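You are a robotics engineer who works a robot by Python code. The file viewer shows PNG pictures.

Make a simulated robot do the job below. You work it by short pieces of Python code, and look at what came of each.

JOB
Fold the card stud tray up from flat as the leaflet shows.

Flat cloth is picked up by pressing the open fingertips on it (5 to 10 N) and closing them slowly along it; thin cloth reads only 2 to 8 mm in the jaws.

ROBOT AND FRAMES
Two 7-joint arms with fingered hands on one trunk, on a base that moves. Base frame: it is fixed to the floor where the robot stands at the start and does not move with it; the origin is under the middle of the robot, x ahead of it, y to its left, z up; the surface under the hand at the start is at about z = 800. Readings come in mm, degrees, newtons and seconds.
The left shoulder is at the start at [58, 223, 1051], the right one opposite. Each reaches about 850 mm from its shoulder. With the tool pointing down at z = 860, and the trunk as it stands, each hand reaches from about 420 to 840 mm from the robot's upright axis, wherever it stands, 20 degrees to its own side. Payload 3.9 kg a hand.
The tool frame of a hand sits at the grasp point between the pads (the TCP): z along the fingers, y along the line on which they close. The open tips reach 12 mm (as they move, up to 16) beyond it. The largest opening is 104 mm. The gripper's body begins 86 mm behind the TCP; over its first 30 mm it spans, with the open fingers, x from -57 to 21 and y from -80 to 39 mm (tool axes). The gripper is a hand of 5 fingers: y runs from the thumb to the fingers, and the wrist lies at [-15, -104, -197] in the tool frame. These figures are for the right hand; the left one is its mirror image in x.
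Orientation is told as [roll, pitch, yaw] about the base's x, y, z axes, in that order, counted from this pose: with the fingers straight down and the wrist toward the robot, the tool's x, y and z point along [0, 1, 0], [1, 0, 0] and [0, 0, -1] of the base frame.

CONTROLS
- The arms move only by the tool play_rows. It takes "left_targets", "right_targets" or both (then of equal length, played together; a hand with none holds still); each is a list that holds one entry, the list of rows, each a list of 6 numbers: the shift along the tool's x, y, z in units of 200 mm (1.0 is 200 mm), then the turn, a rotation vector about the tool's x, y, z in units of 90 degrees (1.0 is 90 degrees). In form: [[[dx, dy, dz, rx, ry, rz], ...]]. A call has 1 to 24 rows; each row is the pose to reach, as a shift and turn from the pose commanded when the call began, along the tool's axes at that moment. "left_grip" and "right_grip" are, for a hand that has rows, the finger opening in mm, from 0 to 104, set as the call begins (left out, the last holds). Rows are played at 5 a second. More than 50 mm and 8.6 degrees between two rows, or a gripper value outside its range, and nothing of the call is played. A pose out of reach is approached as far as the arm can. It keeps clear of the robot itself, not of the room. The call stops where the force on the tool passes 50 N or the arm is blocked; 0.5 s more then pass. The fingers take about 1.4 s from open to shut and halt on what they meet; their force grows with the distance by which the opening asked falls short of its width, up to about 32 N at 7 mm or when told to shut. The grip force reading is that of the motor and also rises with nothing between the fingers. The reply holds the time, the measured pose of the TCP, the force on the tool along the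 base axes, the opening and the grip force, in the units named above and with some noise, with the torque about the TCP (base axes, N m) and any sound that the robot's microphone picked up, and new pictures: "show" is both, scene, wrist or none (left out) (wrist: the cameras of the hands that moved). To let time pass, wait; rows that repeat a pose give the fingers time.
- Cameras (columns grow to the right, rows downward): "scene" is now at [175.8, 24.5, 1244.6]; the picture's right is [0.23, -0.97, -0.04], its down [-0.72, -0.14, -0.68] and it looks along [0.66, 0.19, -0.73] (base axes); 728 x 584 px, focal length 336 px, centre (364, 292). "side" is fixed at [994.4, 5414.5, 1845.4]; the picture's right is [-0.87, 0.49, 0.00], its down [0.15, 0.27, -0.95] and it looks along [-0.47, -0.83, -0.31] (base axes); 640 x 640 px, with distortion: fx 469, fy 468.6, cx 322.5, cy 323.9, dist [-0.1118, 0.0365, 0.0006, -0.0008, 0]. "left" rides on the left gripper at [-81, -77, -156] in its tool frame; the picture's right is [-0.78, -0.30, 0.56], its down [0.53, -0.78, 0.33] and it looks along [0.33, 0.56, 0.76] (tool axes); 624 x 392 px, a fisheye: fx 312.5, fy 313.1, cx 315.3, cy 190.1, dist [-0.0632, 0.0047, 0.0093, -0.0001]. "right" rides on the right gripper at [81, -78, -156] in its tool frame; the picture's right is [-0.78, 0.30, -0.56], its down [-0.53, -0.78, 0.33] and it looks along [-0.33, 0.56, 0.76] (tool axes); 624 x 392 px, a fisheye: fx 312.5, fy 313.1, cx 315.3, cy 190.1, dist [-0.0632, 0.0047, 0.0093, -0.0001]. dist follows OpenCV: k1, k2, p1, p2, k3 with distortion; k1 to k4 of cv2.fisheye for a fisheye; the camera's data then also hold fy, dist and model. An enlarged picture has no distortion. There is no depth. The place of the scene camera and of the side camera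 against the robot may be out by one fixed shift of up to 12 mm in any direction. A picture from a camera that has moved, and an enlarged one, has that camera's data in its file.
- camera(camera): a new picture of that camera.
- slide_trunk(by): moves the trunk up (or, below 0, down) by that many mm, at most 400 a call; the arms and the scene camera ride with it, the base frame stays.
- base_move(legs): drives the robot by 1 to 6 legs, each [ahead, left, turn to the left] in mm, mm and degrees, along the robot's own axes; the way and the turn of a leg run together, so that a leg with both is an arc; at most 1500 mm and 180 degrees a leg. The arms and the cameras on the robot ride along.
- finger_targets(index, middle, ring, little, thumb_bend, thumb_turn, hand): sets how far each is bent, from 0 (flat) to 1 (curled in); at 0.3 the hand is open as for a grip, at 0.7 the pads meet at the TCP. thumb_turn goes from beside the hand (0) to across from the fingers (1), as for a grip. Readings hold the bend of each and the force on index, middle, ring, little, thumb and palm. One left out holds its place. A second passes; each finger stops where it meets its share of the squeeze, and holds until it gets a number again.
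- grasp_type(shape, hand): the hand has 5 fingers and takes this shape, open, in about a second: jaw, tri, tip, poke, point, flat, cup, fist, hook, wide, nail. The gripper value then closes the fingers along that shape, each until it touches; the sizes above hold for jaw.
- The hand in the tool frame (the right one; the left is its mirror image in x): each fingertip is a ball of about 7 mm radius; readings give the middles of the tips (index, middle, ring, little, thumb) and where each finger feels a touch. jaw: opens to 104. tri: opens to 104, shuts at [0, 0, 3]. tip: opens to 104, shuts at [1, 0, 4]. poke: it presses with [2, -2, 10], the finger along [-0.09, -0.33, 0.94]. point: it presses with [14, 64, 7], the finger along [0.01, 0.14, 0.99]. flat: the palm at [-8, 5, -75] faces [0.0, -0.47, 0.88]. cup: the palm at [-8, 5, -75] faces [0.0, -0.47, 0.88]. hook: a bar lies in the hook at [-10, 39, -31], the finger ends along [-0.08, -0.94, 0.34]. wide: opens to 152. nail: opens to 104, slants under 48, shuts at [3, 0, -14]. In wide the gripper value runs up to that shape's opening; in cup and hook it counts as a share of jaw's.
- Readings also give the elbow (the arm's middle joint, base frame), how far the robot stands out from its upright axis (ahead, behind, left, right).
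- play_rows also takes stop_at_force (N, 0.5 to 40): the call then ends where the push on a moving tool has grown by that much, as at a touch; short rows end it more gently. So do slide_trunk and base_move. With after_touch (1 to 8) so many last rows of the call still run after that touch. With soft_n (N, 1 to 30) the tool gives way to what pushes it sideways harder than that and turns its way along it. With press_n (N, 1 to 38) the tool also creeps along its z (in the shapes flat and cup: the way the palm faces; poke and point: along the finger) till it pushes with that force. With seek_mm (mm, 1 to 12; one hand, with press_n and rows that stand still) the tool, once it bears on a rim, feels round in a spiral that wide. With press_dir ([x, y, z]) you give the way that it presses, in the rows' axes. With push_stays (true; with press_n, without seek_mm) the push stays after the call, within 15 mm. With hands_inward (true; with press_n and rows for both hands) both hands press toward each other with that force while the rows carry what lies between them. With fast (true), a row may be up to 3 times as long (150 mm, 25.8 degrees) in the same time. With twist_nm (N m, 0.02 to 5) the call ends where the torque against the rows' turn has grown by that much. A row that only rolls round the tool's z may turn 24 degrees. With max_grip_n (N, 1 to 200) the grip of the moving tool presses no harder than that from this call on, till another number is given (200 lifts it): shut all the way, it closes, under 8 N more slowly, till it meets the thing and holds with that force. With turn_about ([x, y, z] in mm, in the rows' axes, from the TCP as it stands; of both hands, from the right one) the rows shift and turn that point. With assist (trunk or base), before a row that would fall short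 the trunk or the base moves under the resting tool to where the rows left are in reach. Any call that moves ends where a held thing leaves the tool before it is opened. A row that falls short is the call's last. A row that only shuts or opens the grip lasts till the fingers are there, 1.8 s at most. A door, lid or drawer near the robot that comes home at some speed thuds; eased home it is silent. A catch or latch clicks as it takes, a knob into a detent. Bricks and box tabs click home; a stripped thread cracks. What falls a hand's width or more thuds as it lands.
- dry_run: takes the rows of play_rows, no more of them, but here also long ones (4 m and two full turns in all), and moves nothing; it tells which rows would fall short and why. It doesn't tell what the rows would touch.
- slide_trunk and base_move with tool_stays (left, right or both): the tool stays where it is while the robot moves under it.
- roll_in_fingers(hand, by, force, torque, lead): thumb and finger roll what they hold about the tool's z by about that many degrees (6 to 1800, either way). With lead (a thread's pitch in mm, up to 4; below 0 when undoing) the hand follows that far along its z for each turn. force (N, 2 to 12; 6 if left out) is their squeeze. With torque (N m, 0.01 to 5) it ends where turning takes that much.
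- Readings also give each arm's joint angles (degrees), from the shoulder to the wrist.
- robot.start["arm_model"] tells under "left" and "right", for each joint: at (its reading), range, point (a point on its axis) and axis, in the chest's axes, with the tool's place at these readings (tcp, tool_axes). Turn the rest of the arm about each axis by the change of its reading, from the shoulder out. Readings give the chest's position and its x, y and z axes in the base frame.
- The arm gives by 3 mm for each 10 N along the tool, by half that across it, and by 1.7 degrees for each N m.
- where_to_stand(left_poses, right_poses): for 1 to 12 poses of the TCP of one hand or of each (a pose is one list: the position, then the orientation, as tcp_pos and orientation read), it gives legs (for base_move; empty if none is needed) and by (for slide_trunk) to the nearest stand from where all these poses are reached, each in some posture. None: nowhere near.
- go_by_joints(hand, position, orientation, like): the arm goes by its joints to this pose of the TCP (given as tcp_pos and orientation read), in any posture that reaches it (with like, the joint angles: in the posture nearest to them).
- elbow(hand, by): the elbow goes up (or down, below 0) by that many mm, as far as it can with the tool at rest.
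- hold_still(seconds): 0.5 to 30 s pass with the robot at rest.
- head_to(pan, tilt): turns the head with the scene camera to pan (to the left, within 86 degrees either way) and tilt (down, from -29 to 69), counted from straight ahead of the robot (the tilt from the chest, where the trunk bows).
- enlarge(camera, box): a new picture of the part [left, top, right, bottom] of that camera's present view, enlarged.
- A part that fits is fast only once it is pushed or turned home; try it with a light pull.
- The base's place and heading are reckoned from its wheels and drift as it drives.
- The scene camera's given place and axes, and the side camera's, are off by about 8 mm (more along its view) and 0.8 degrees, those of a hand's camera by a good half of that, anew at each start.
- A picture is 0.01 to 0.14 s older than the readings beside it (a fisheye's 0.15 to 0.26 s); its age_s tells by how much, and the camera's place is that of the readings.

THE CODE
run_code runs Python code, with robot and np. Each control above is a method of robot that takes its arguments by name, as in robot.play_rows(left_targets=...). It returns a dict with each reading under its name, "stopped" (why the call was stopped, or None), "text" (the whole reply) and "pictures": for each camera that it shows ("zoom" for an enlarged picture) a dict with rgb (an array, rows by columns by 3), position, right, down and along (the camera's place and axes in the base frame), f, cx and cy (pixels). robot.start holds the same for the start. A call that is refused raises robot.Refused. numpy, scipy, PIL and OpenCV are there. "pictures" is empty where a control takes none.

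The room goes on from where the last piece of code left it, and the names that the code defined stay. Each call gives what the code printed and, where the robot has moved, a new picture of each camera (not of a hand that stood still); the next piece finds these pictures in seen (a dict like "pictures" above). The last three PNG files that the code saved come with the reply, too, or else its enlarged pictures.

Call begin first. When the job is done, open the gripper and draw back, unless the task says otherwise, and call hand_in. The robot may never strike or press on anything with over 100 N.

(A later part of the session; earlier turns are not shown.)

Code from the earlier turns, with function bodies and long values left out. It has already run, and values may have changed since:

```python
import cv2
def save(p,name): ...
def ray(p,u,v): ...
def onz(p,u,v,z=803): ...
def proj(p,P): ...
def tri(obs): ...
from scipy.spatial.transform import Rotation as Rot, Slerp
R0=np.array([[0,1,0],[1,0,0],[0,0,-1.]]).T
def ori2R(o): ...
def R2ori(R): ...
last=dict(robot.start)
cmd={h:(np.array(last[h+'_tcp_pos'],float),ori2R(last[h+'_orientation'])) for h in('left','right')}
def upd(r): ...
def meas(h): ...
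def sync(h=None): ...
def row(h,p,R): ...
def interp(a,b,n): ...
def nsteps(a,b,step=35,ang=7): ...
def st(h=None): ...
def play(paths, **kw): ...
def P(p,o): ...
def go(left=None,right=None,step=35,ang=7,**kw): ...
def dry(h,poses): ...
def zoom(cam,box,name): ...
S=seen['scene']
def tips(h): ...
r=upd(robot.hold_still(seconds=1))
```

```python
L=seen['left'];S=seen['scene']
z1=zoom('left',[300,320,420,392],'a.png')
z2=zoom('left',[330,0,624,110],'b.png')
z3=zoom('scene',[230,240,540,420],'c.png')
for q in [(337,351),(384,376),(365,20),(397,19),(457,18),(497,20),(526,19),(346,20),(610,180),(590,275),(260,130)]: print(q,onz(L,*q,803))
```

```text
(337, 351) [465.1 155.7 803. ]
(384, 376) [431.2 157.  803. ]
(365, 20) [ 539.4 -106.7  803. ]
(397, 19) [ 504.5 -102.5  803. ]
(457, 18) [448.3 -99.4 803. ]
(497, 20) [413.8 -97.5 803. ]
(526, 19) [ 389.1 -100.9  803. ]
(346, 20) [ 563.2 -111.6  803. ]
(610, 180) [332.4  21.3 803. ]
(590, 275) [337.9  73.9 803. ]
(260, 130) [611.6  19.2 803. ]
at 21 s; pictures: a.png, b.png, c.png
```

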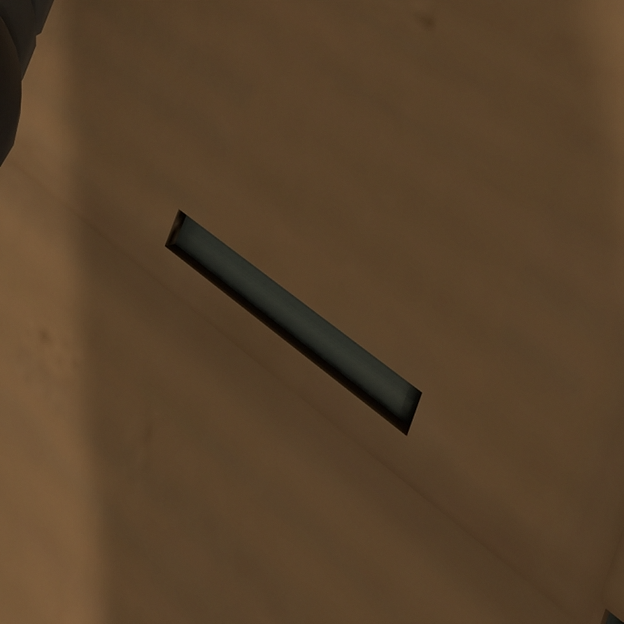

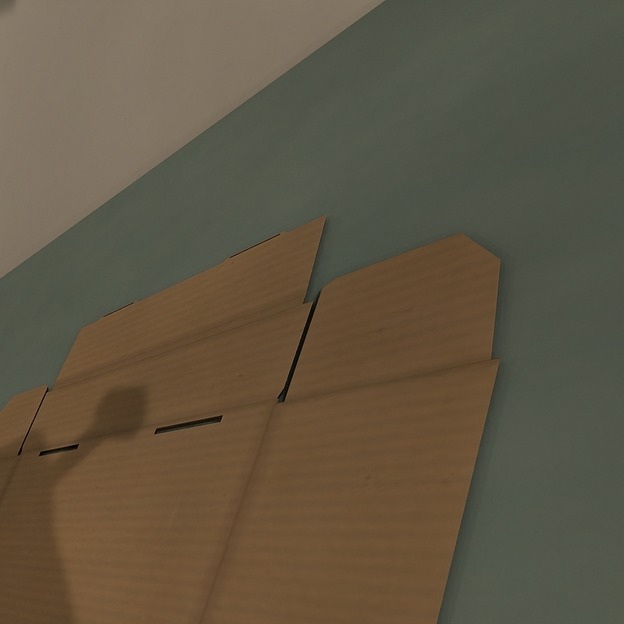

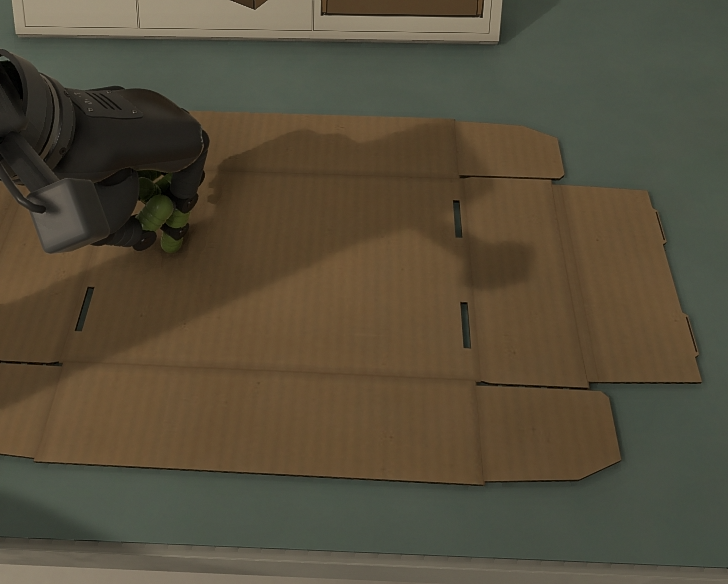

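```python
upd(robot.grasp_type(shape='poke',hand='right'))
cal=[]
def snap(h):
    r=upd(robot.hold_still(seconds=0.8))
    t=tips(h)[0]
    s=robot.camera(camera='scene')['pictures']['scene']
    u,v=proj(s,t)[0]
    z=robot.enlarge(camera='scene',box=[int(u-30),int(v-24),int(u+30),int(v+24)])['pictures']['zoom']
    w=robot.camera(camera=h)['pictures'][h]
    cal.append(dict(t=t,z=z,w=w,pose=meas(h),s=s,h=h,ft=np.array(last[h+'_fingertips'])))
snap('left')
for p,o in [([500,-200,960],[0,0,30]),([600,-120,850],[0,0,30]),([430,-100,850],[0,0,45]),([430,-260,850],[0,0,0]),([600,-260,880],[0,0,10])]:
    go(right=P(p,o)); snap('right'); st('right')
ims=[]
for c in cal:
    im=c['z']['rgb'].copy(); u,v=proj(c['z'],c['t'])[0]
    rad=7*c['z']['f']/np.linalg.norm(c['t']-c['z']['position'])
    cv2.circle(im,(int(u),int(v)),int(rad),(255,0,0),2); print(c['t'],u,v,rad,im.shape)
    ims.append(cv2.resize(im,(364,292)))
save(np.vstack([np.hstack(ims[:3]),np.hstack(ims[3:])]),'a.png')
save(np.vstack([np.hstack([cal[1]['w']['rgb'],cal[2]['w']['rgb']]),np.hstack([cal[3]['w']['rgb'],cal[4]['w']['rgb']])]),'b.png')
```

```text
STOPPED: stopped in row 3 (right hand): the arm was blocked (forearm on something outside); the commanded pose is now the measured one
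["right joints allow a turn about the tool's z of: [120.0, -120.0]", 'the right forearm leant on something, up to 23 N', 'stops so far: 1', 'stopped in row 3 (right hand): the arm was blocked (forearm on something outside); the commanded pose is now the measured one']
R p [ 500.8 -232.  1100.7] o [-0.5  0.4  3.7] F [-0.4 -0.3  0.2] ff [0.1, 0.1, 0.0, 0.0, 0.0, 0.0] op 0.0 err [0.  0.1 0.1]
STOPPED: stopped in row 2 (right hand): the arm was blocked; the commanded pose is now the measured one
["right joints allow a turn about the tool's z of: [120.0, -120.0]", 'the right forearm leant on something, up to 30 N', 'stops so far: 2', 'stopped in row 2 (right hand): the arm was blocked; the commanded pose is now the measured one']
R p [ 504.3 -224.4 1091.3] o [-0.8  0.4  4.9] F [-0.4  0.   0.2] ff [0.1, 0.0, 0.1, 0.1, 0.1, 0.1] op 0.0 err [ 0.1  0.  -0.1]
STOPPED: stopped in row 2 (right hand): the arm was blocked; the commanded pose is now the measured one
["right joints allow a turn about the tool's z of: [120.0, -120.0]", 'the right forearm leant on something, up to 43 N', 'hardest press of base, trunk or arm so far: 39 N', 'stops so far: 3', 'stopped in row 2 (right hand): the arm was blocked; the commanded pose is now the measured one']
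R p [ 504.2 -219.8 1083.2] o [-0.9  0.8  6.4] F [ 0.1 -0.3  0.3] ff [0.0, 0.0, 0.0, 0.1, 0.0, 0.0] op 0.0 err [-1.5  0.9  0.4]
STOPPED: stopped in row 2 (right hand): the arm was blocked (forearm on something outside); the commanded pose is now the measured one
["right joints allow a turn about the tool's z of: [130.0, -120.0]", 'the right forearm leant on something, up to 28 N', 'hardest press of base, trunk or arm so far: 39 N', 'stops so far: 4', 'stopped in row 2 (right hand): the arm was blocked (forearm on something outside); the commanded pose is now the measured one']
R p [ 502.1 -217.5 1070.1] o [-0.8  1.   6.2] F [-0.2 -0.3  1.1] ff [0.0, 0.0, 0.0, 0.1, 0.0, 0.0] op 0.0 err [ 0.3 -0.2  0.1]
STOPPED: stopped in row 2 (right hand): the arm was blocked (forearm on something outside); the commanded pose is now the measured one
["right joints allow a turn about the tool's z of: [130.0, -120.0]", 'the right forearm leant on something, up to 45 N', 'hardest press of base, trunk or arm so far: 40 N', 'stops so far: 5', 'stopped in row 2 (right hand): the arm was blocked (forearm on something outside); the commanded pose is now the measured one']
R p [ 505.8 -217.1 1059.9] o [-1.1  1.3  6.7] F [ 0.1 -0.2  0.6] ff [0.0, 0.1, 0.0, 0.0, 0.1, 0.0] op 0.0 err [-0.2  0.1  0.1]
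[500.2  97.1 809.4] 374.14641335043825 301.18265073640583 52.05078698175171 (584, 728, 3)
[ 502.4 -230.3 1097.7] 375.31440708286846 300.7652865730274 67.33080060943507 (584, 728, 3)
[ 505.8 -222.7 1088.3] 372.0583544660417 300.34777048432306 66.88133172472898 (584, 728, 3)
[ 505.7 -218.1 1080.2] 363.89379687082146 299.3745181300419 66.63829264588112 (584, 728, 3)
[ 503.6 -215.8 1067. ] 374.38564653243475 303.1359937444738 65.94170847487698 (584, 728, 3)
[ 507.2 -215.4 1056.8] 366.36430643572385 299.0679963029695 65.201214447624 (584, 728, 3)
at 33 s; hardest press of base, trunk or arm so far: 40 N; pictures: scene, right, side, a.png, b.png
```

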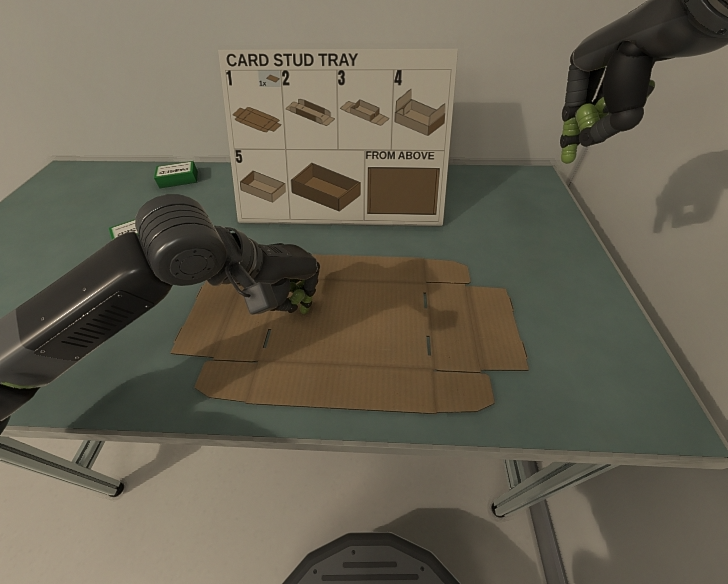

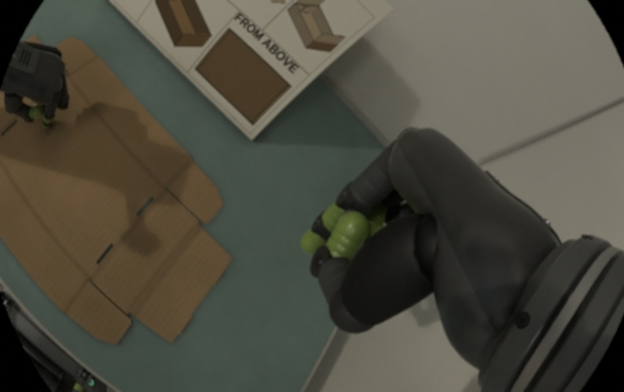

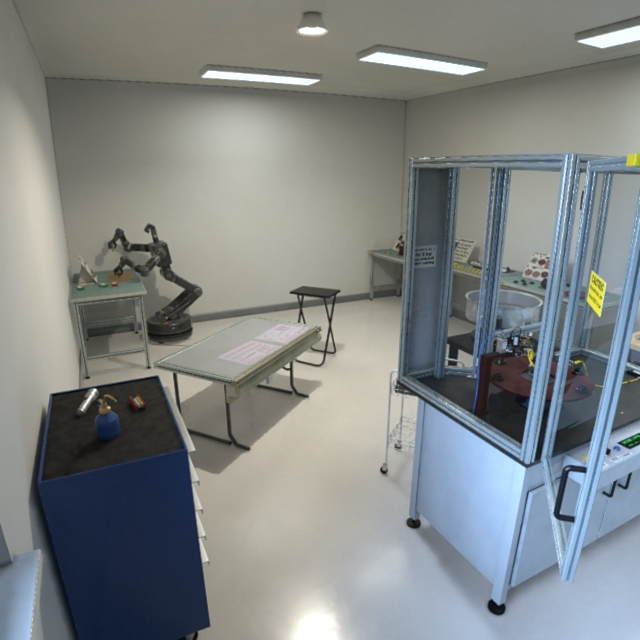

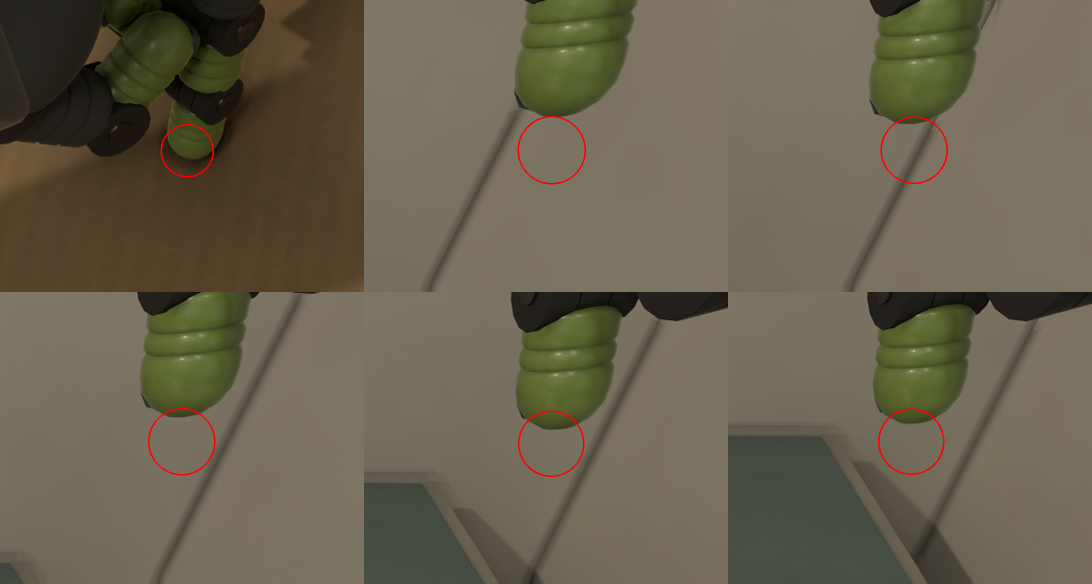

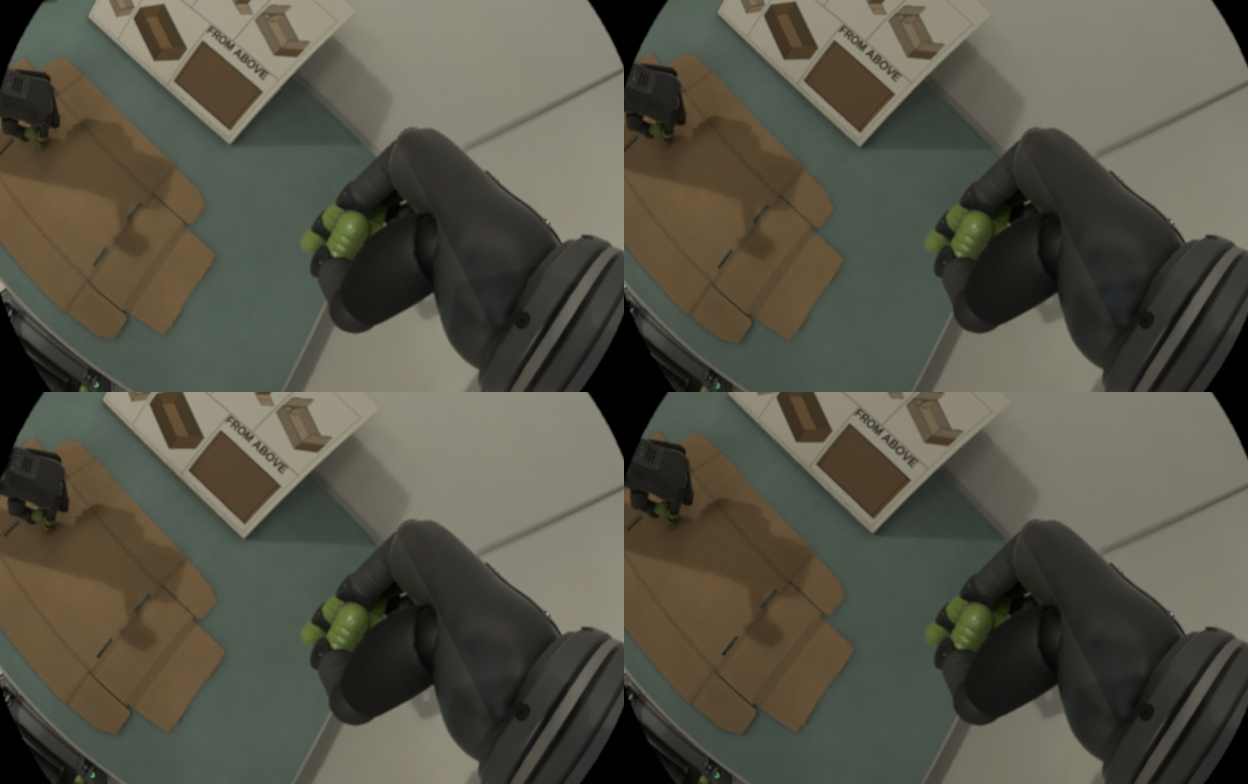

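```python
print(last['right_elbow'],last['stands out'],last['robot x, y, heading'])
class Halt(Exception): pass
def play(paths,ok=False,quiet=False,**kw):
    n=len(next(iter(paths.values())))
    r=None
    for i in range(0,n,24):
        a={h+'_targets':[[row(h,*q) for q in Pp[i:i+24]]] for h,Pp in paths.items()}
        r=upd(robot.play_rows(**a,**kw))
        for h,Pp in paths.items(): cmd[h]=Pp[min(i+23,n-1)]
        extra=[l for l in r['text'].split('\n') if not any(l.startswith(s) for s in('left_','right_','clock','trunk travel','robot x','stands','chest','head','left joints allow','right joints allow','hardest','stops so far','stopped in'))]
        if extra: print(extra)
        if r['stopped']:
            if not quiet: print('STOPPED:',r['stopped'][:130])
            for h in paths: sync(h)
            if not ('as much as was asked' in r['stopped'] or ok): raise Halt(r['stopped'])
            break
        if 'press_n' in kw or 'soft_n' in kw:
            for h in paths: sync(h)
        if any('leant' in l or 'short' in l for l in extra) and not ok: raise Halt(str(extra))
    return r
p,R=cmd['left']
go(left=(p+[0,0,15],R),step=8)
go(left=(p+[0,0,120],R)); st('left')
r=upd(robot.base_move(legs=[[-30,140,0]])); print(r['text']); sync()
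```

```text
[307.7, -439.0, 1054.7] [559.0, 423.0, 501.0, 519.0] [-2.1, 0.3, -0.0]
L p [497.8  99.4 934.8] o [ -0.1  -0.5 -44.8] F [-0.1  0.3 -0.4] ff [0.0, 0.0, 0.0, 0.1, 0.0, 0.0] op 0.1 err [-1.8 -1.5  2.9]
clock: 37.7
left_tcp_pos: [467.5, 237.4, 933.5]
left_orientation: [-0.2, -0.7, -45.0]
left_contact_force: [-0.6, -0.2, -0.1]
left_ft_torque: [-0.01, 0.0, -0.01]
left_opening: 0.1
left_grasp_force: 0.1
left_shape: poke
left_bend: [0.71, 0.93, 0.95, 0.96, 1.0, 1.0]
left_finger forces: [0.1, 0.0, 0.0, 0.0, 0.1, 0.0]
left_fingertips: [[-2.7, 0.9, 3.2], [9.6, -3.6, -47.0], [25.2, -6.7, -54.4], [36.8, -9.1, -60.5], [-5.6, -2.3, -41.2]]
left_joint angles: [78.2, 37.7, -47.1, 112.7, 71.1, -87.5, 18.4]
left_elbow: [281.1, 550.9, 968.3]
right_tcp_pos: [475.3, -78.8, 1060.6]
right_orientation: [-1.0, 1.3, 6.6]
right_contact_force: [-0.2, 0.5, 0.4]
right_ft_torque: [-0.03, -0.02, 0.0]
right_opening: 0.0
right_grasp_force: 0.1
right_shape: poke
right_bend: [0.71, 0.93, 0.95, 0.96, 1.0, 1.0]
right_finger forces: [0.0, 0.0, 0.0, 0.0, 0.1, 0.1]
right_fingertips: [[1.6, 1.7, 3.0], [-9.3, -3.3, -46.6], [-25.6, -6.2, -56.5], [-37.1, -7.2, -61.4], [5.6, -2.7, -40.5]]
right_joint angles: [96.6, 43.5, -44.3, 107.6, 69.7, -110.4, 43.1]
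right_elbow: [275.6, -298.8, 1053.4]
trunk travel left (down, up): [-177.0, 215.0]
robot x, y, heading: [-25.8, 143.4, -0.1]
stands out: [556.0, 423.0, 490.0, 518.0]
chest position: [-7.3, 138.8, 1058.7]
chest axes: [[0.9861, -0.0014, -0.1659], [0.0013, 1.0, -0.0006], [0.1659, 0.0003, 0.9861]]
head pan, tilt: [0.0, 40.1]
hardest press of base, trunk or arm so far: 40 N
stops so far: 5
at 38 s; hardest press of base, trunk or arm so far: 40 N; pictures: scene, right, left, side
```

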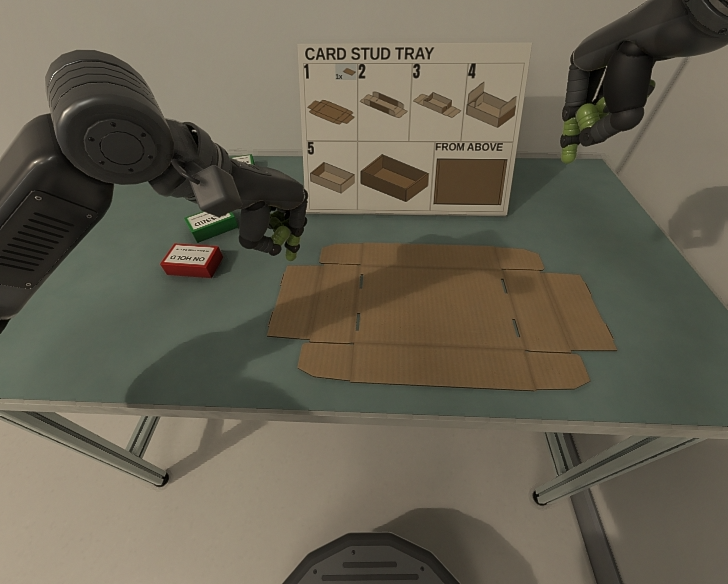

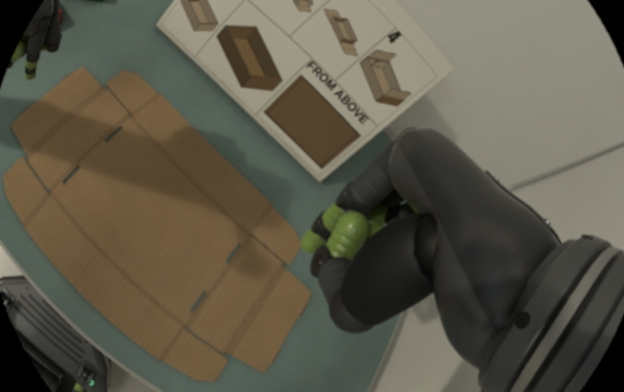

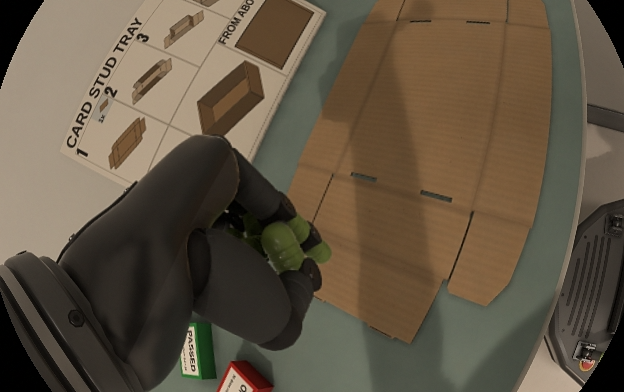

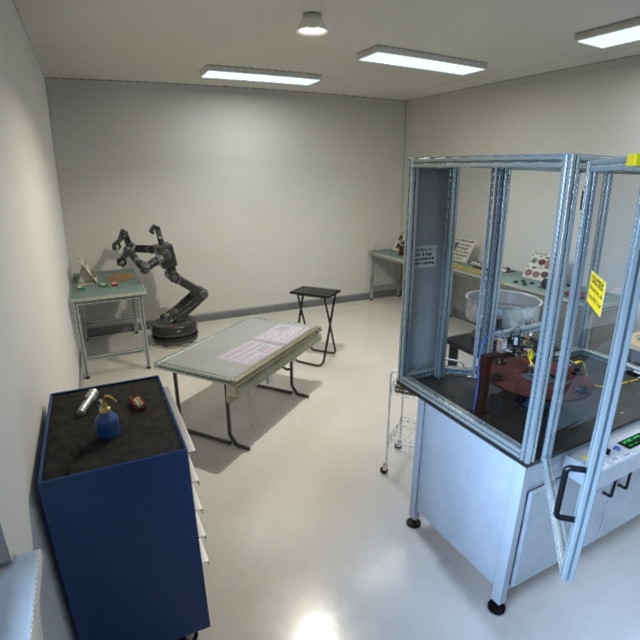

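```python
def guard():
    e=last['right_elbow']; w=last['robot x, y, heading'][1]-last['stands out'][3]
    if w<-480: raise Halt('right side near wall %s %s'%(w,e))
    for h in('left','right'):
        e=last[h+'_elbow']
        if e[2]<890 and e[0]>235: raise Halt('elbow near table %s %s'%(h,e))
def el(): print('elbows',last['left_elbow'],last['right_elbow'],'rightmost',round(last['robot x, y, heading'][1]-last['stands out'][3]),'chest',last['chest position'])
def go(left=None,right=None,step=30,ang=7,chunk=5,**kw):
    T={h:q for h,q in(('left',left),('right',right)) if q is not None}
    n=max(nsteps(cmd[h],q,step,ang) for h,q in T.items())
    paths={h:interp(cmd[h],q,n) for h,q in T.items()}
    if step<10: chunk=24
    for i in range(0,n,chunk):
        r=play({h:Pp[i:i+chunk] for h,Pp in paths.items()},**kw)
        if r['stopped']: break
        guard()
    return r
upd(robot.slide_trunk(by=40)); sync(); st(); el()
upd(robot.head_to(pan=-15,tilt=45))
cal=[]
snap('left')
for p,o in [([500,-60,960],[0,0,15]),([600,-60,850],[0,0,15]),([430,-60,850],[0,0,20]),([430,-200,850],[0,0,0]),([600,-200,880],[0,0,0])]:
    go(right=P(p,o)); snap('right'); st('right'); el()
def showcal():
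    ims=[]
    for c in cal:
        im=c['z']['rgb'].copy(); u,v=proj(c['z'],c['t'])[0]
        rad=7*c['z']['f']/np.linalg.norm(c['t']-c['z']['position'])
        cv2.circle(im,(int(u),int(v)),int(rad),(255,0,0),2); print(c['t'],u,v,rad,im.shape)
        ims.append(cv2.resize(im,(364,292)))
    save(np.vstack([np.hstack(ims[:3]),np.hstack(ims[3:])]),'a.png')
showcal()
save(np.vstack([np.hstack([cal[1]['w']['rgb'],cal[2]['w']['rgb']]),np.hstack([cal[3]['w']['rgb'],cal[4]['w']['rgb']])]),'b.png')
```

```text
L p [468.4 236.2 972.7] o [ -0.2  -0.5 -45.1] F [-0.1  1.3 -0.7] ff [0.0, 0.0, 0.1, 0.0, 0.0, 0.0] op 0.1 err [0. 0. 0.]
R p [ 476.6  -79.3 1098.6] o [-0.9  1.3  6.5] F [ 0.   0.1 -0.3] ff [0.0, 0.0, 0.0, 0.0, 0.0, 0.0] op 0.0 err [0. 0. 0.]
elbows [274.3, 532.5, 995.5] [275.8, -277.6, 1073.7] rightmost -353 chest [-23.1, 140.5, 1100.7]
R p [500.7 -60.6 960.6] o [-0.2  0.  14.9] F [-1.1 -0.4 -0.2] ff [0.0, 0.0, 0.0, 0.0, 0.1, 0.1] op 0.0 err [ 0.7 -0.6  0.6]
elbows [274.3, 532.5, 995.5] [237.7, -314.6, 1020.3] rightmost -387 chest [-25.6, 139.1, 1099.2]
R p [601.4 -60.9 851.4] o [-0.2  0.  14.9] F [ 0.7  0.6 -0.5] ff [0.1, 0.1, 0.0, 0.0, 0.1, 0.0] op 0.0 err [ 1.4 -0.9  1.4]
elbows [274.3, 532.5, 995.5] [259.9, -266.2, 979.0] rightmost -343 chest [-25.2, 139.3, 1099.2]
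R p [429.3 -62.3 851.1] o [-0.3  0.1 20. ] F [0.6 0.2 0.2] ff [0.0, 0.0, 0.0, 0.0, 0.0, 0.0] op 0.0 err [-0.7 -2.3  1.1]
elbows [274.8, 533.9, 995.1] [164.5, -351.5, 981.4] rightmost -423 chest [-26.0, 137.2, 1100.8]
R p [ 428.9 -200.6  852.9] o [-0.1  0.1  0. ] F [0.2 0.8 0.8] ff [0.1, 0.1, 0.1, 0.0, 0.0, 0.0] op 0.0 err [-1.1 -0.6  2.9]
elbows [274.8, 533.9, 995.1] [82.1, -400.7, 1037.8] rightmost -470 chest [-26.3, 136.6, 1100.8]
R p [ 599.2 -198.8  881. ] o [-0.2  0.   0. ] F [ 0.  -0.6 -0.9] ff [0.0, 0.0, 0.1, 0.0, 0.0, 0.0] op 0.0 err [-0.8  1.2  1. ]
elbows [272.1, 534.5, 994.9] [219.9, -316.2, 1002.7] rightmost -392 chest [-25.4, 138.0, 1099.9]
[466.2 234.7 970.1] 364.5583166805445 295.492162201614 58.22217468377766 (584, 728, 3)
[501.9 -58.6 957.6] 364.72116007261604 303.0060192435657 53.053706241563766 (584, 728, 3)
[602.6 -58.9 848.4] 374.3207530073745 296.1532772410777 42.01507289582388 (584, 728, 3)
[430.4 -60.2 848.1] 368.2463660405666 297.5002578761407 50.12852929818326 (584, 728, 3)
[ 430.6 -199.   849.9] 372.2325106208789 303.1336572193561 45.70119676121822 (584, 728, 3)
[ 600.9 -197.2  878. ] 368.97653740170347 293.9794345930918 40.280139240391996 (584, 728, 3)
at 55 s; hardest press of base, trunk or arm so far: 40 N; pictures: scene, right, left, side, a.png, b.png
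```

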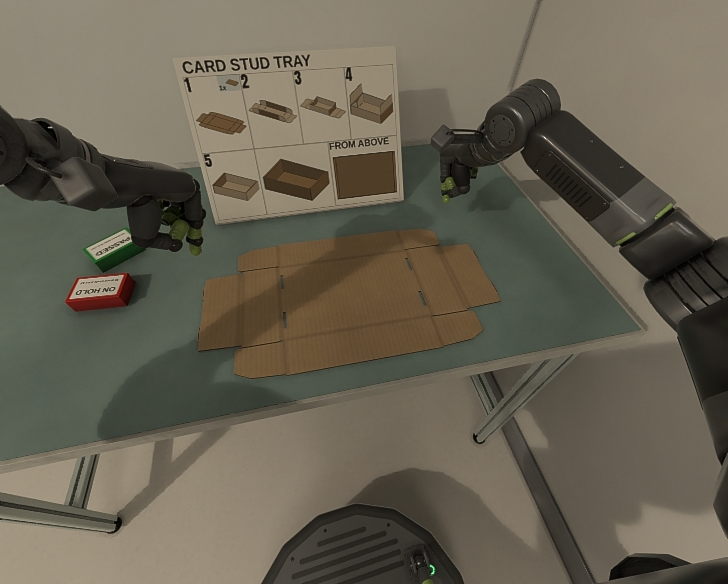

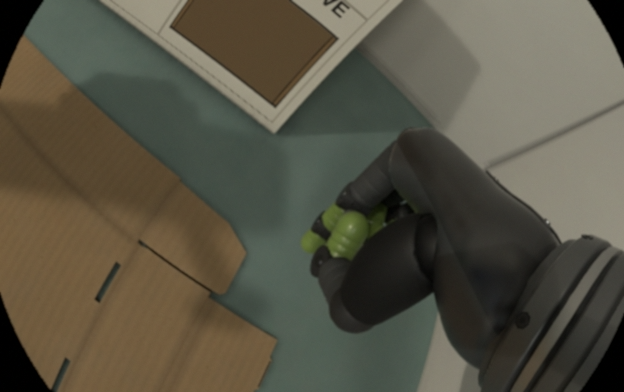

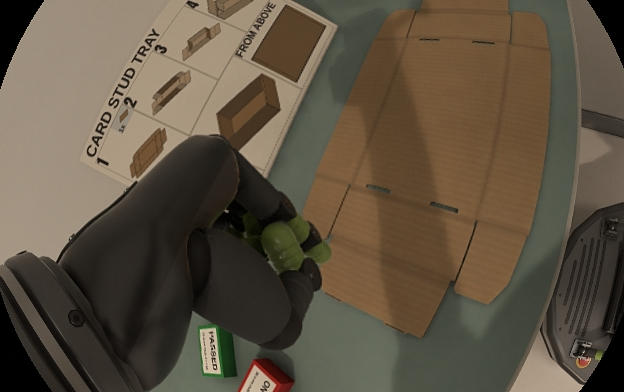

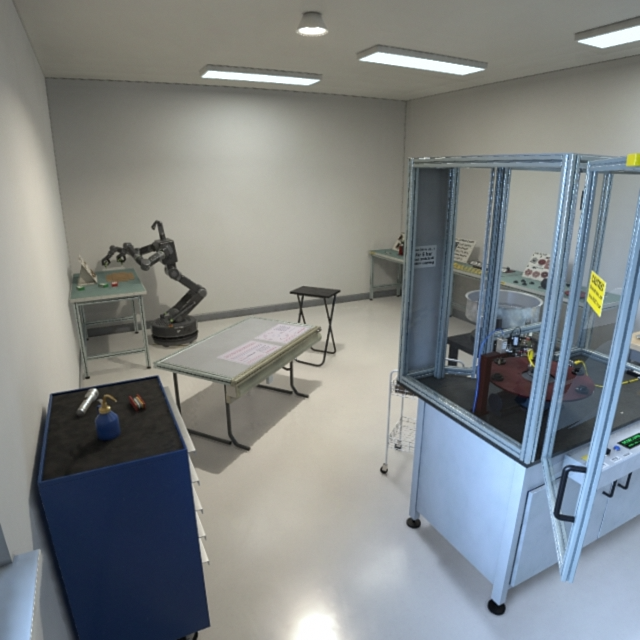

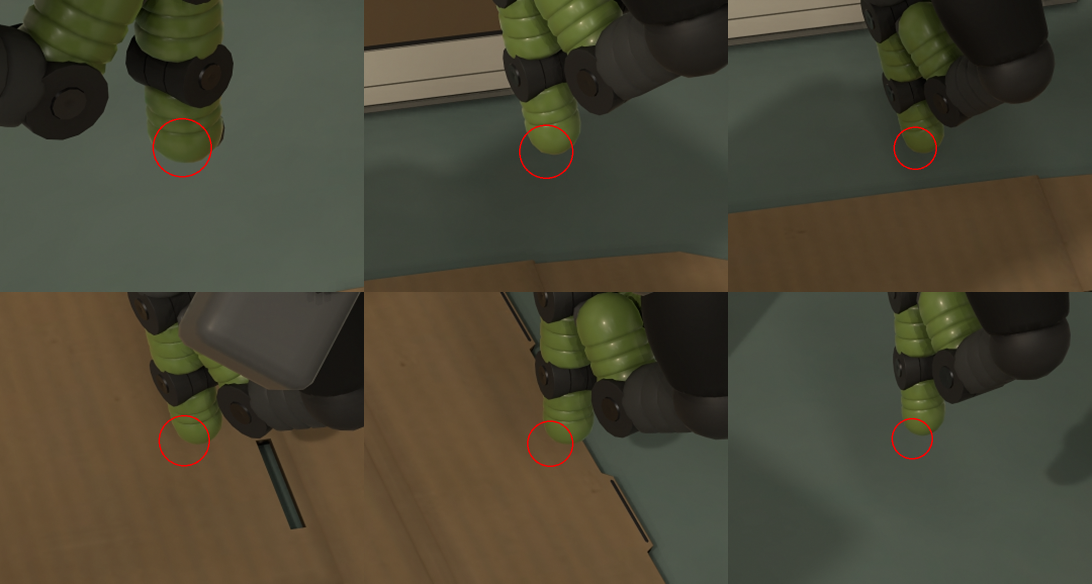

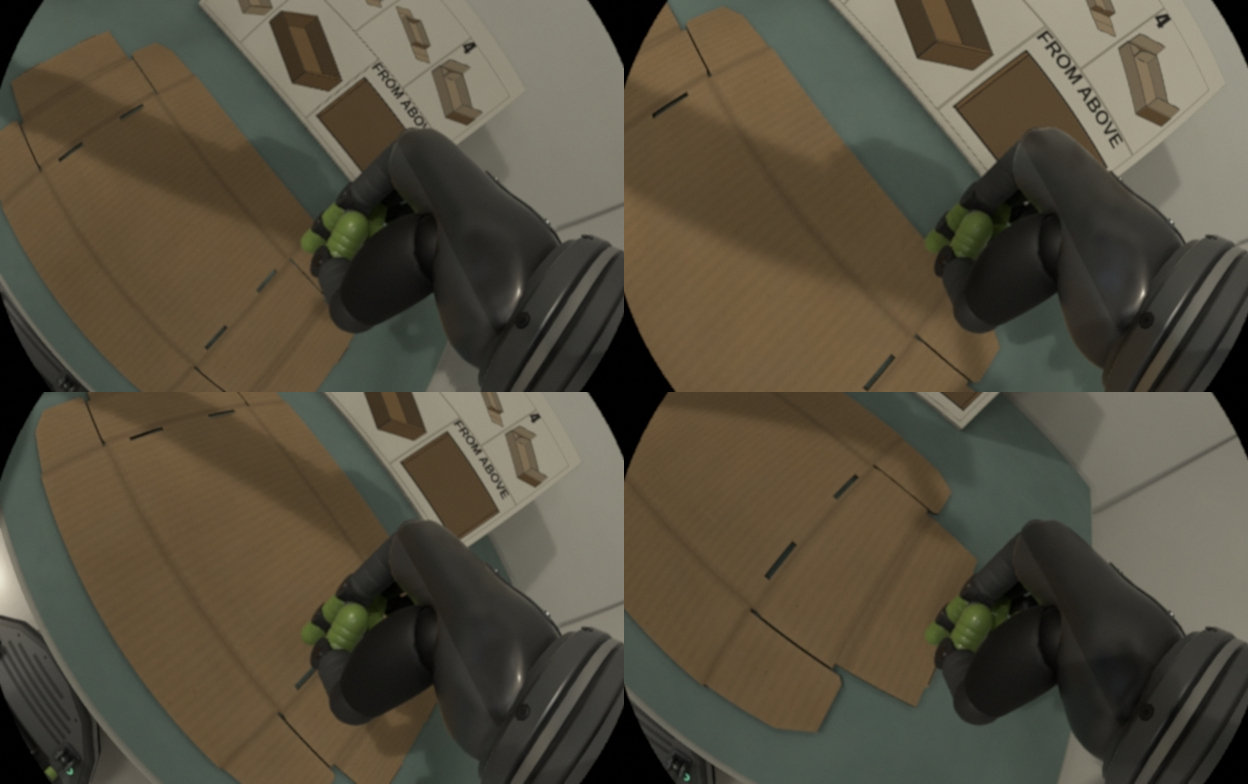

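```python
from scipy.optimize import least_squares
def corr(p,c):
    q=dict(p); B=np.array([p['right'],p['down'],p['along']],float).T
    q['position']=np.array(p['position'],float)+B@c[:3]
    B2=B@Rot.from_rotvec(np.array(c[3:6]),degrees=True).as_matrix()
    q['right'],q['down'],q['along']=B2.T
    return q
def T2(pose,pts):
    # tray frame: a = ahead (short), b = left (long), z abs
    pts=np.atleast_2d(np.array(pts,float)); c,s=np.cos(np.radians(pose[2])),np.sin(np.radians(pose[2]))
    return np.stack([pose[0]+c*pts[:,0]-s*pts[:,1],pose[1]+s*pts[:,0]+c*pts[:,1],pts[:,2]],1)
def refine(im,u,v,rad=16):
    g=im.astype(float); m=(g[...,0]-g[...,1])/(g.sum(2)+20)
    H,W=m.shape; yy,xx=np.mgrid[:H,:W]
    for it in range(3):
        k=(xx-u)**2+(yy-v)**2<rad**2
        med=np.median(m[k]); w=np.clip((med*0.7-m),0,None)*k
        u,v=(w*xx).sum()/w.sum(),(w*yy).sum()/w.sum()
    return u,v
# slots: 0 FL,1 NL,2 FR,3 NR
obs=[]
def add(cam,p,d,rad):
    for k,(u,v) in d.items():
        uu,vv=refine(p['rgb'],u,v,rad); obs.append((cam,p,k,uu,vv)); print(cam,k,(u,v),round(uu,1),round(vv,1))
add('right',cal[1]['w'],{0:(131,111),1:(70,151),2:(267,281),3:(216,337)},19)
add('right',cal[2]['w'],{0:(46,104),2:(255,372)},26)
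add('right',cal[3]['w'],{0:(222,21),1:(146,41)},20)
add('right',cal[4]['w'],{2:(222,94),3:(157,168)},27)
add('right',cal[5]['w'],{2:(108,282)},27)
add('left',cal[0]['w'],{0:(378,188),1:(444,207),2:(429,40),3:(483,42)},18)
zs=zoom('scene',[190,215,510,400],'a.png')
```

```text
right 0 (131, 111) 130.7 112.1
right 1 (70, 151) 72.1 150.2
right 2 (267, 281) 266.4 280.2
right 3 (216, 337) 215.2 337.3
right 0 (46, 104) 43.9 106.1
right 2 (255, 372) 254.4 372.3
right 0 (222, 21) 219.4 22.1
right 1 (146, 41) 153.0 39.4
right 2 (222, 94) 220.8 95.4
right 3 (157, 168) 155.7 168.8
right 2 (108, 282) 107.4 281.9
left 0 (378, 188) 378.0 188.5
left 1 (444, 207) 443.2 206.6
left 2 (429, 40) 429.7 40.1
left 3 (483, 42) 483.5 43.1
at 55 s; hardest press of base, trunk or arm so far: 40 N; pictures: a.png
```

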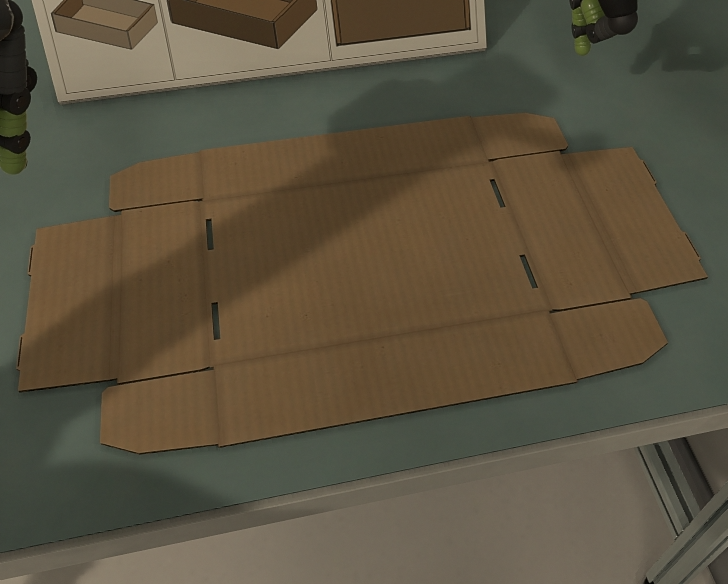

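```python
obs=[o for o in obs if not (o[1] is cal[3]['w'] and o[2]==1)]+[('right',cal[3]['w'],1,146.5,41.3)]
for k,q in {0:(209.5,234),1:(215.5,320.5),2:(497.5,193),3:(529,271)}.items(): obs.append(('scene',zs,k,*q))
ftobs=[(186,130),(188,127),(193,131),(195,127),(203,128),(194,122)]
def resid(x):
    C={'scene':x[0:6],'left':x[6:12],'right':x[12:18]}; pose=x[18:21]; a,b=x[21:23]
    sl=T2(pose,[[a,b,802.5],[-a,b,802.5],[a,-b,802.5],[-a,-b,802.5]])
    r=[]
    for cam,p,k,u,v in obs:
        d=np.linalg.norm(sl[k]-p['position'])/p['f']
        r+=list((proj(corr(p,C[cam]),sl[k])[0]-[u,v])*d/1.0)
    for c,q in zip(cal,ftobs):
        p=c['z']; d=np.linalg.norm(c['t']-p['position'])/p['f']
        r+=list((proj(corr(p,C['scene']),c['t'])[0]-np.array(q)*2)*d/1.2)
    for c in cal[:2]:
        p=c['w'];q=(319,252) if c['h']=='left' else (312.5,243); d=np.linalg.norm(c['t']-p['position'])/p['f']
        r+=list((proj(corr(p,C[c['h']]),c['t'])[0]-np.array(q))*d/1.5)
    r+=list(x[0:3]/7)+list(x[3:6]/0.6)+list(x[6:9]/3)+list(x[9:12]/0.4)+list(x[12:15]/3)+list(x[15:18]/0.4)
    return np.array(r)
x0=np.r_[np.zeros(18),490,24,-3,44,124]
sol=least_squares(resid,x0); x=sol.x
print(np.round(x,2).tolist()); print(resid(x))
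CC={'scene':x[0:6],'left':x[6:12],'right':x[12:18]}; pose=x[18:21].copy()
def toT(Pw,pose_=None):
    ps=pose if pose_ is None else pose_
    Pw=np.array(Pw,float); c,s=np.cos(np.radians(ps[2])),np.sin(np.radians(ps[2])); d=Pw[...,:2]-ps[:2]
    return np.stack([c*d[...,0]+s*d[...,1],-s*d[...,0]+c*d[...,1],Pw[...,2]],-1)
zc=corr(zs,CC['scene'])
for k,q in {'FL':(202,199),'NL':(214,368),'FR':(489,160),'NR':(550,311),'nearL':(220,446),'nearR':(577,381),'farL':(201,150),'farR':(471,116),'flapLn':(19,390),'flapLf':(36,230),'flapRf':(633,148),'flapRn':(707,277),'endLn':(118,382),'endLf':(120,211),'endRn':(632,297),'endRf':(562,152),'earNL1':(102,392),'earNL2':(100,443),'earNL3':(139,453),'earNR1':(650,303),'earNR2':(667,343),'earNR3':(642,364),'earFR2':(555,118),'earFR3':(522,113),'earFL2':(110,176),'leafL':(59,102),'leafR':(486,48),'edgeL':(0,551),'edgeR':(727,404)}.items(): print(k,toT(onz(zc,*q,803)),onz(zc,*q,803))
```

```text
[-0.35, 4.2, 3.12, -0.1, -0.28, 0.53, 2.2, -2.47, 5.23, -0.13, -0.2, -0.1, -1.13, 2.37, 0.83, -0.43, -0.15, -0.74, 485.26, 25.14, -3.78, 42.68, 122.29]
[ 0.3  0.4 -1.2  2.1 -0.4  1.2  1.1 -0.6  0.4 -1.7 -0.6 -0.7  1.  -0.9 -0.5  0.2 -0.1 -0.1  1.1  0.   0.4 -0.1 -0.5 -0.1  0.4  0.2 -0.9  0.2 -0.7  0.2 -0.2
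 -0.  -0.2 -0.6  0.4  0.8 -0.5  0.3  0.   0.6  0.5 -0.2  0.4 -0.6  0.4  0.1 -0.5 -0.5 -0.2  0.2  0.7 -0.5 -0.7 -0.5 -0.   0.6  0.4 -0.2 -0.5  0.9  0.7 -0.8
  1.7 -0.3 -0.5 -0.2 -0.4  0.8  0.3 -1.1 -0.4 -1.8]
FL [ 82.4 126.3 803. ] [575.8 145.7 803. ]
NL [-84.4 125.3 803. ] [409.3 155.8 803. ]
FR [  83.7 -125.9  803. ] [ 560.5 -106.   803. ]
NR [ -82.5 -126.7  803. ] [394.6 -95.9 803. ]
nearL [-145.   124.7  803. ] [348.8 159.1 803. ]
nearR [-143.7 -126.1  803. ] [333.5 -91.2 803. ]
farL [142.7 124.4 803. ] [635.9 139.9 803. ]
farR [ 143.6 -125.5  803. ] [ 620.3 -109.5  803. ]
flapLn [-76.6 258.5 803. ] [425.9 288.1 803. ]
flapLf [ 72.4 259.6 803. ] [574.6 279.4 803. ]
flapRf [  74.9 -259.4  803. ] [ 542.9 -238.6  803. ]
flapRn [ -74.8 -259.7  803. ] [ 393.6 -229.   803. ]
endLn [-83.1 191.7 803. ] [415.  221.9 803. ]
endLf [ 81.1 193.5 803. ] [579.  212.9 803. ]
endRn [ -81.9 -193.4  803. ] [ 390.8 -162.5  803. ]
endRf [  81.6 -193.8  803. ] [ 553.9 -173.6  803. ]
earNL1 [-89.  202.4 803. ] [409.7 232.9 803. ]
earNL2 [-127.7  202.4  803. ] [371.2 235.5 803. ]
earNL3 [-139.8  177.1  803. ] [357.4 211.1 803. ]
earNR1 [ -89.9 -204.9  803. ] [ 382.1 -173.4  803. ]
earNR2 [-126.2 -202.7  803. ] [ 346.  -168.8  803. ]
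earNR3 [-139.4 -177.3  803. ] [ 334.4 -142.6  803. ]
earFR2 [ 126.7 -202.7  803. ] [ 598.3 -185.4  803. ]
earFR3 [ 139.1 -174.1  803. ] [ 612.6 -157.8  803. ]
earFL2 [124.2 202.7 803. ] [622.5 219.2 803. ]
leafL [232.4 252.1 803. ] [733.7 261.4 803. ]
leafR [ 242.3 -167.9  803. ] [ 715.9 -158.4  803. ]
edgeL [-188.   258.8  803. ] [314.7 295.8 803. ]
edgeR [-181.  -223.2  803. ] [ 289.9 -185.7  803. ]
at 55 s; hardest press of base, trunk or arm so far: 40 N; pictures: none, as the robot has not moved
```

```python
def W(a,b,z): return T2(pose,[a,b,z])[0]
def O(yaw=0,pitch=0,roll=0):
    # tray-relative yaw; pitch about tool x (positive: fingers point more forward), roll about tool y
    Rz=Rot.from_euler('z',yaw+pose[2],degrees=True).as_matrix()
    return Rz@Rot.from_euler('xyz',[roll,-pitch,0],degrees=True).as_matrix()@R0
def FP(pt,R,off): return (np.array(pt,float)-R@np.array(off,float),R)
def stT(h):
    p,R=meas(h); F=np.array(last.get(h+'_mean force',last[h+'_contact_force'])) if False else np.array(last[h+'_contact_force'])
    print(h[0].upper(),'tcpT',toT(p),'idx',toT(tips(h)[0]),'F',F,'ff',last[h+'_finger forces'],'err',p-cmd[h][0])
def mf(h,t=0.6):
    r=upd(robot.hold_still(seconds=t)); return np.array(r[h+'_mean force'])
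upd(robot.grasp_type(shape='jaw',hand='left'))
go(left=(W(-40,70,900),O(-80)),left_grip=70); stT('left'); el()
go(left=(W(-40,70,828),O(-80)),step=20); stT('left'); el()
print(toT(tips('left')))
go(left=(W(-40,70,805),O(-80)),step=2,stop_at_force=4); stT('left'); el()
print(mf('left'),toT(tips('left')),last['left_finger forces'])
```

```text
L tcpT [-38.3  71.  900.6] idx [-37.3  28.7 896.1] F [-0.6  0.7  0. ] ff [0.0, 0.1, 0.0, 0.1, 0.1, 0.0] err [1.7 0.9 0.6]
elbows [306.4, 433.8, 968.0] [220.9, -321.3, 1001.1] rightmost -393 chest [-24.6, 137.2, 1100.3]
L tcpT [-39.6  72.1 828.9] idx [-38.5  29.8 824.6] F [0.  0.3 1.4] ff [0.0, 0.1, 0.1, 0.0, 0.1, 0.0] err [0.5 2.1 0.9]
elbows [285.4, 440.1, 931.9] [220.9, -321.3, 1001.1] rightmost -393 chest [-24.7, 136.8, 1100.7]
[[-38.5  29.8 824.6]
 [-21.3  32.2 824.6]
 [ -4.9  34.4 828.1]
 [  9.8  36.4 842.2]
 [-47.9 114.2 825.8]]
STOPPED: stopped in row 11 (left hand): the force on the tool changed by as much as was asked; the commanded pose now lies on the row's lin
L tcpT [-39.   73.2 815.4] idx [-37.9  31.  811.1] F [-0.3 -1.1  1.3] ff [0.0, 1.0, 0.0, 0.0, 0.2, 0.1] err [0. 0. 0.]
elbows [279.9, 442.9, 921.5] [220.9, -321.3, 1001.1] rightmost -393 chest [-24.9, 136.8, 1100.7]
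[ 0.1 -0.1  1.5] [[-39.6  29.  811.4]
 [-22.4  31.5 811.5]
 [ -6.   33.8 815. ]
 [  8.6  35.8 829.1]
 [-49.3 113.4 812.5]] [0.1, 1.8, 0.0, 0.0, 0.0, 0.0]
at 63 s; hardest press of base, trunk or arm so far: 40 N; pictures: scene, left, side
```

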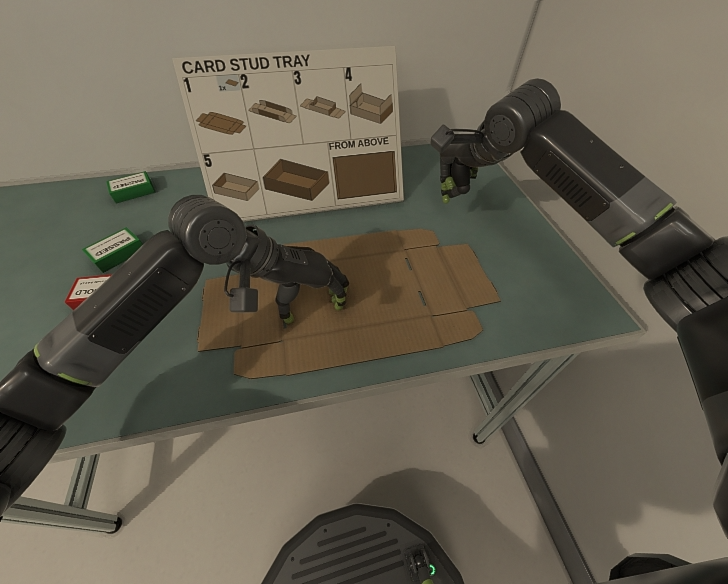

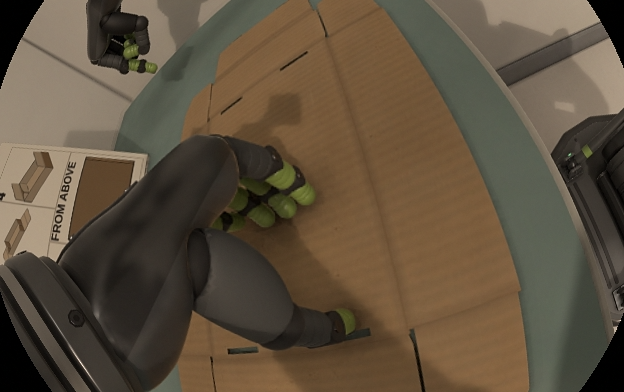

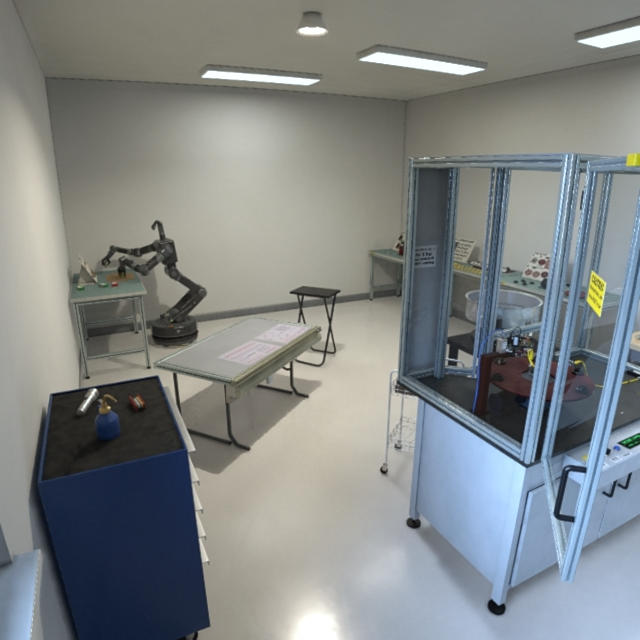

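```python
def press_to(h,N,maxmm=14):
    d=0
    while d<maxmm:
        F=mf(h,0.5)
        if F[2]>N-1: break
        s=float(np.clip((N-F[2])/4.0,0.7,2.5)); p,R=cmd[h]; play({h:[(p+[0,0,-s],R)]*2}); d+=s
    print('press',h,F,last[h+'_finger forces'],'moved',round(d,1))
press_to('left',14)
offR=np.array([1.6,1.7,3.0])
Rf=O(10)
go(right=FP(W(160,-60,870),Rf,offR)); el()
go(right=FP(W(160,-60,822),Rf,offR),step=15); stT('right')
go(right=FP(W(160,-60,800),Rf,offR),step=1.5,stop_at_force=2); print(mf('right')); stT('right'); el()
print(last['right_touch'] if 'right_touch' in last else None)
z=zoom('right',[230,170,370,310],'a.png')
```

```text
press left [-2.7  0.2 13.9] [0.1, 10.4, 0.0, 0.0, 3.6, 0.0] moved 6.7
elbows [282.9, 440.4, 926.1] [288.6, -224.1, 989.1] rightmost -301 chest [-25.2, 139.6, 1100.9]
R tcpT [156.3 -61.2 825.1] idx [157.7 -59.3 822.1] F [0.3 0.2 0.5] ff [0.0, 0.0, 0.1, 0.0, 0.0, 0.0] err [-2.2  0.8  0.1]
STOPPED: stopped in row 13 (right hand): the force on the tool changed by as much as was asked; the commanded pose now lies on the row's li
[ 0.2 -0.1  0.1]
R tcpT [159.1 -61.7 810.5] idx [157.4 -58.6 807.9] F [-0.9  0.6 -0.4] ff [0.1, 0.0, 0.0, 0.1, 0.1, 0.0] err [-0.2 -0.2 -0.3]
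elbows [281.8, 443.6, 926.8] [277.7, -223.4, 965.4] rightmost -301 chest [-23.4, 137.6, 1099.7]
[[4.5, 3.6, 10.7], None, None, None, None]
at 77 s; hardest press of base, trunk or arm so far: 40 N; pictures: scene, right, side, a.png
```

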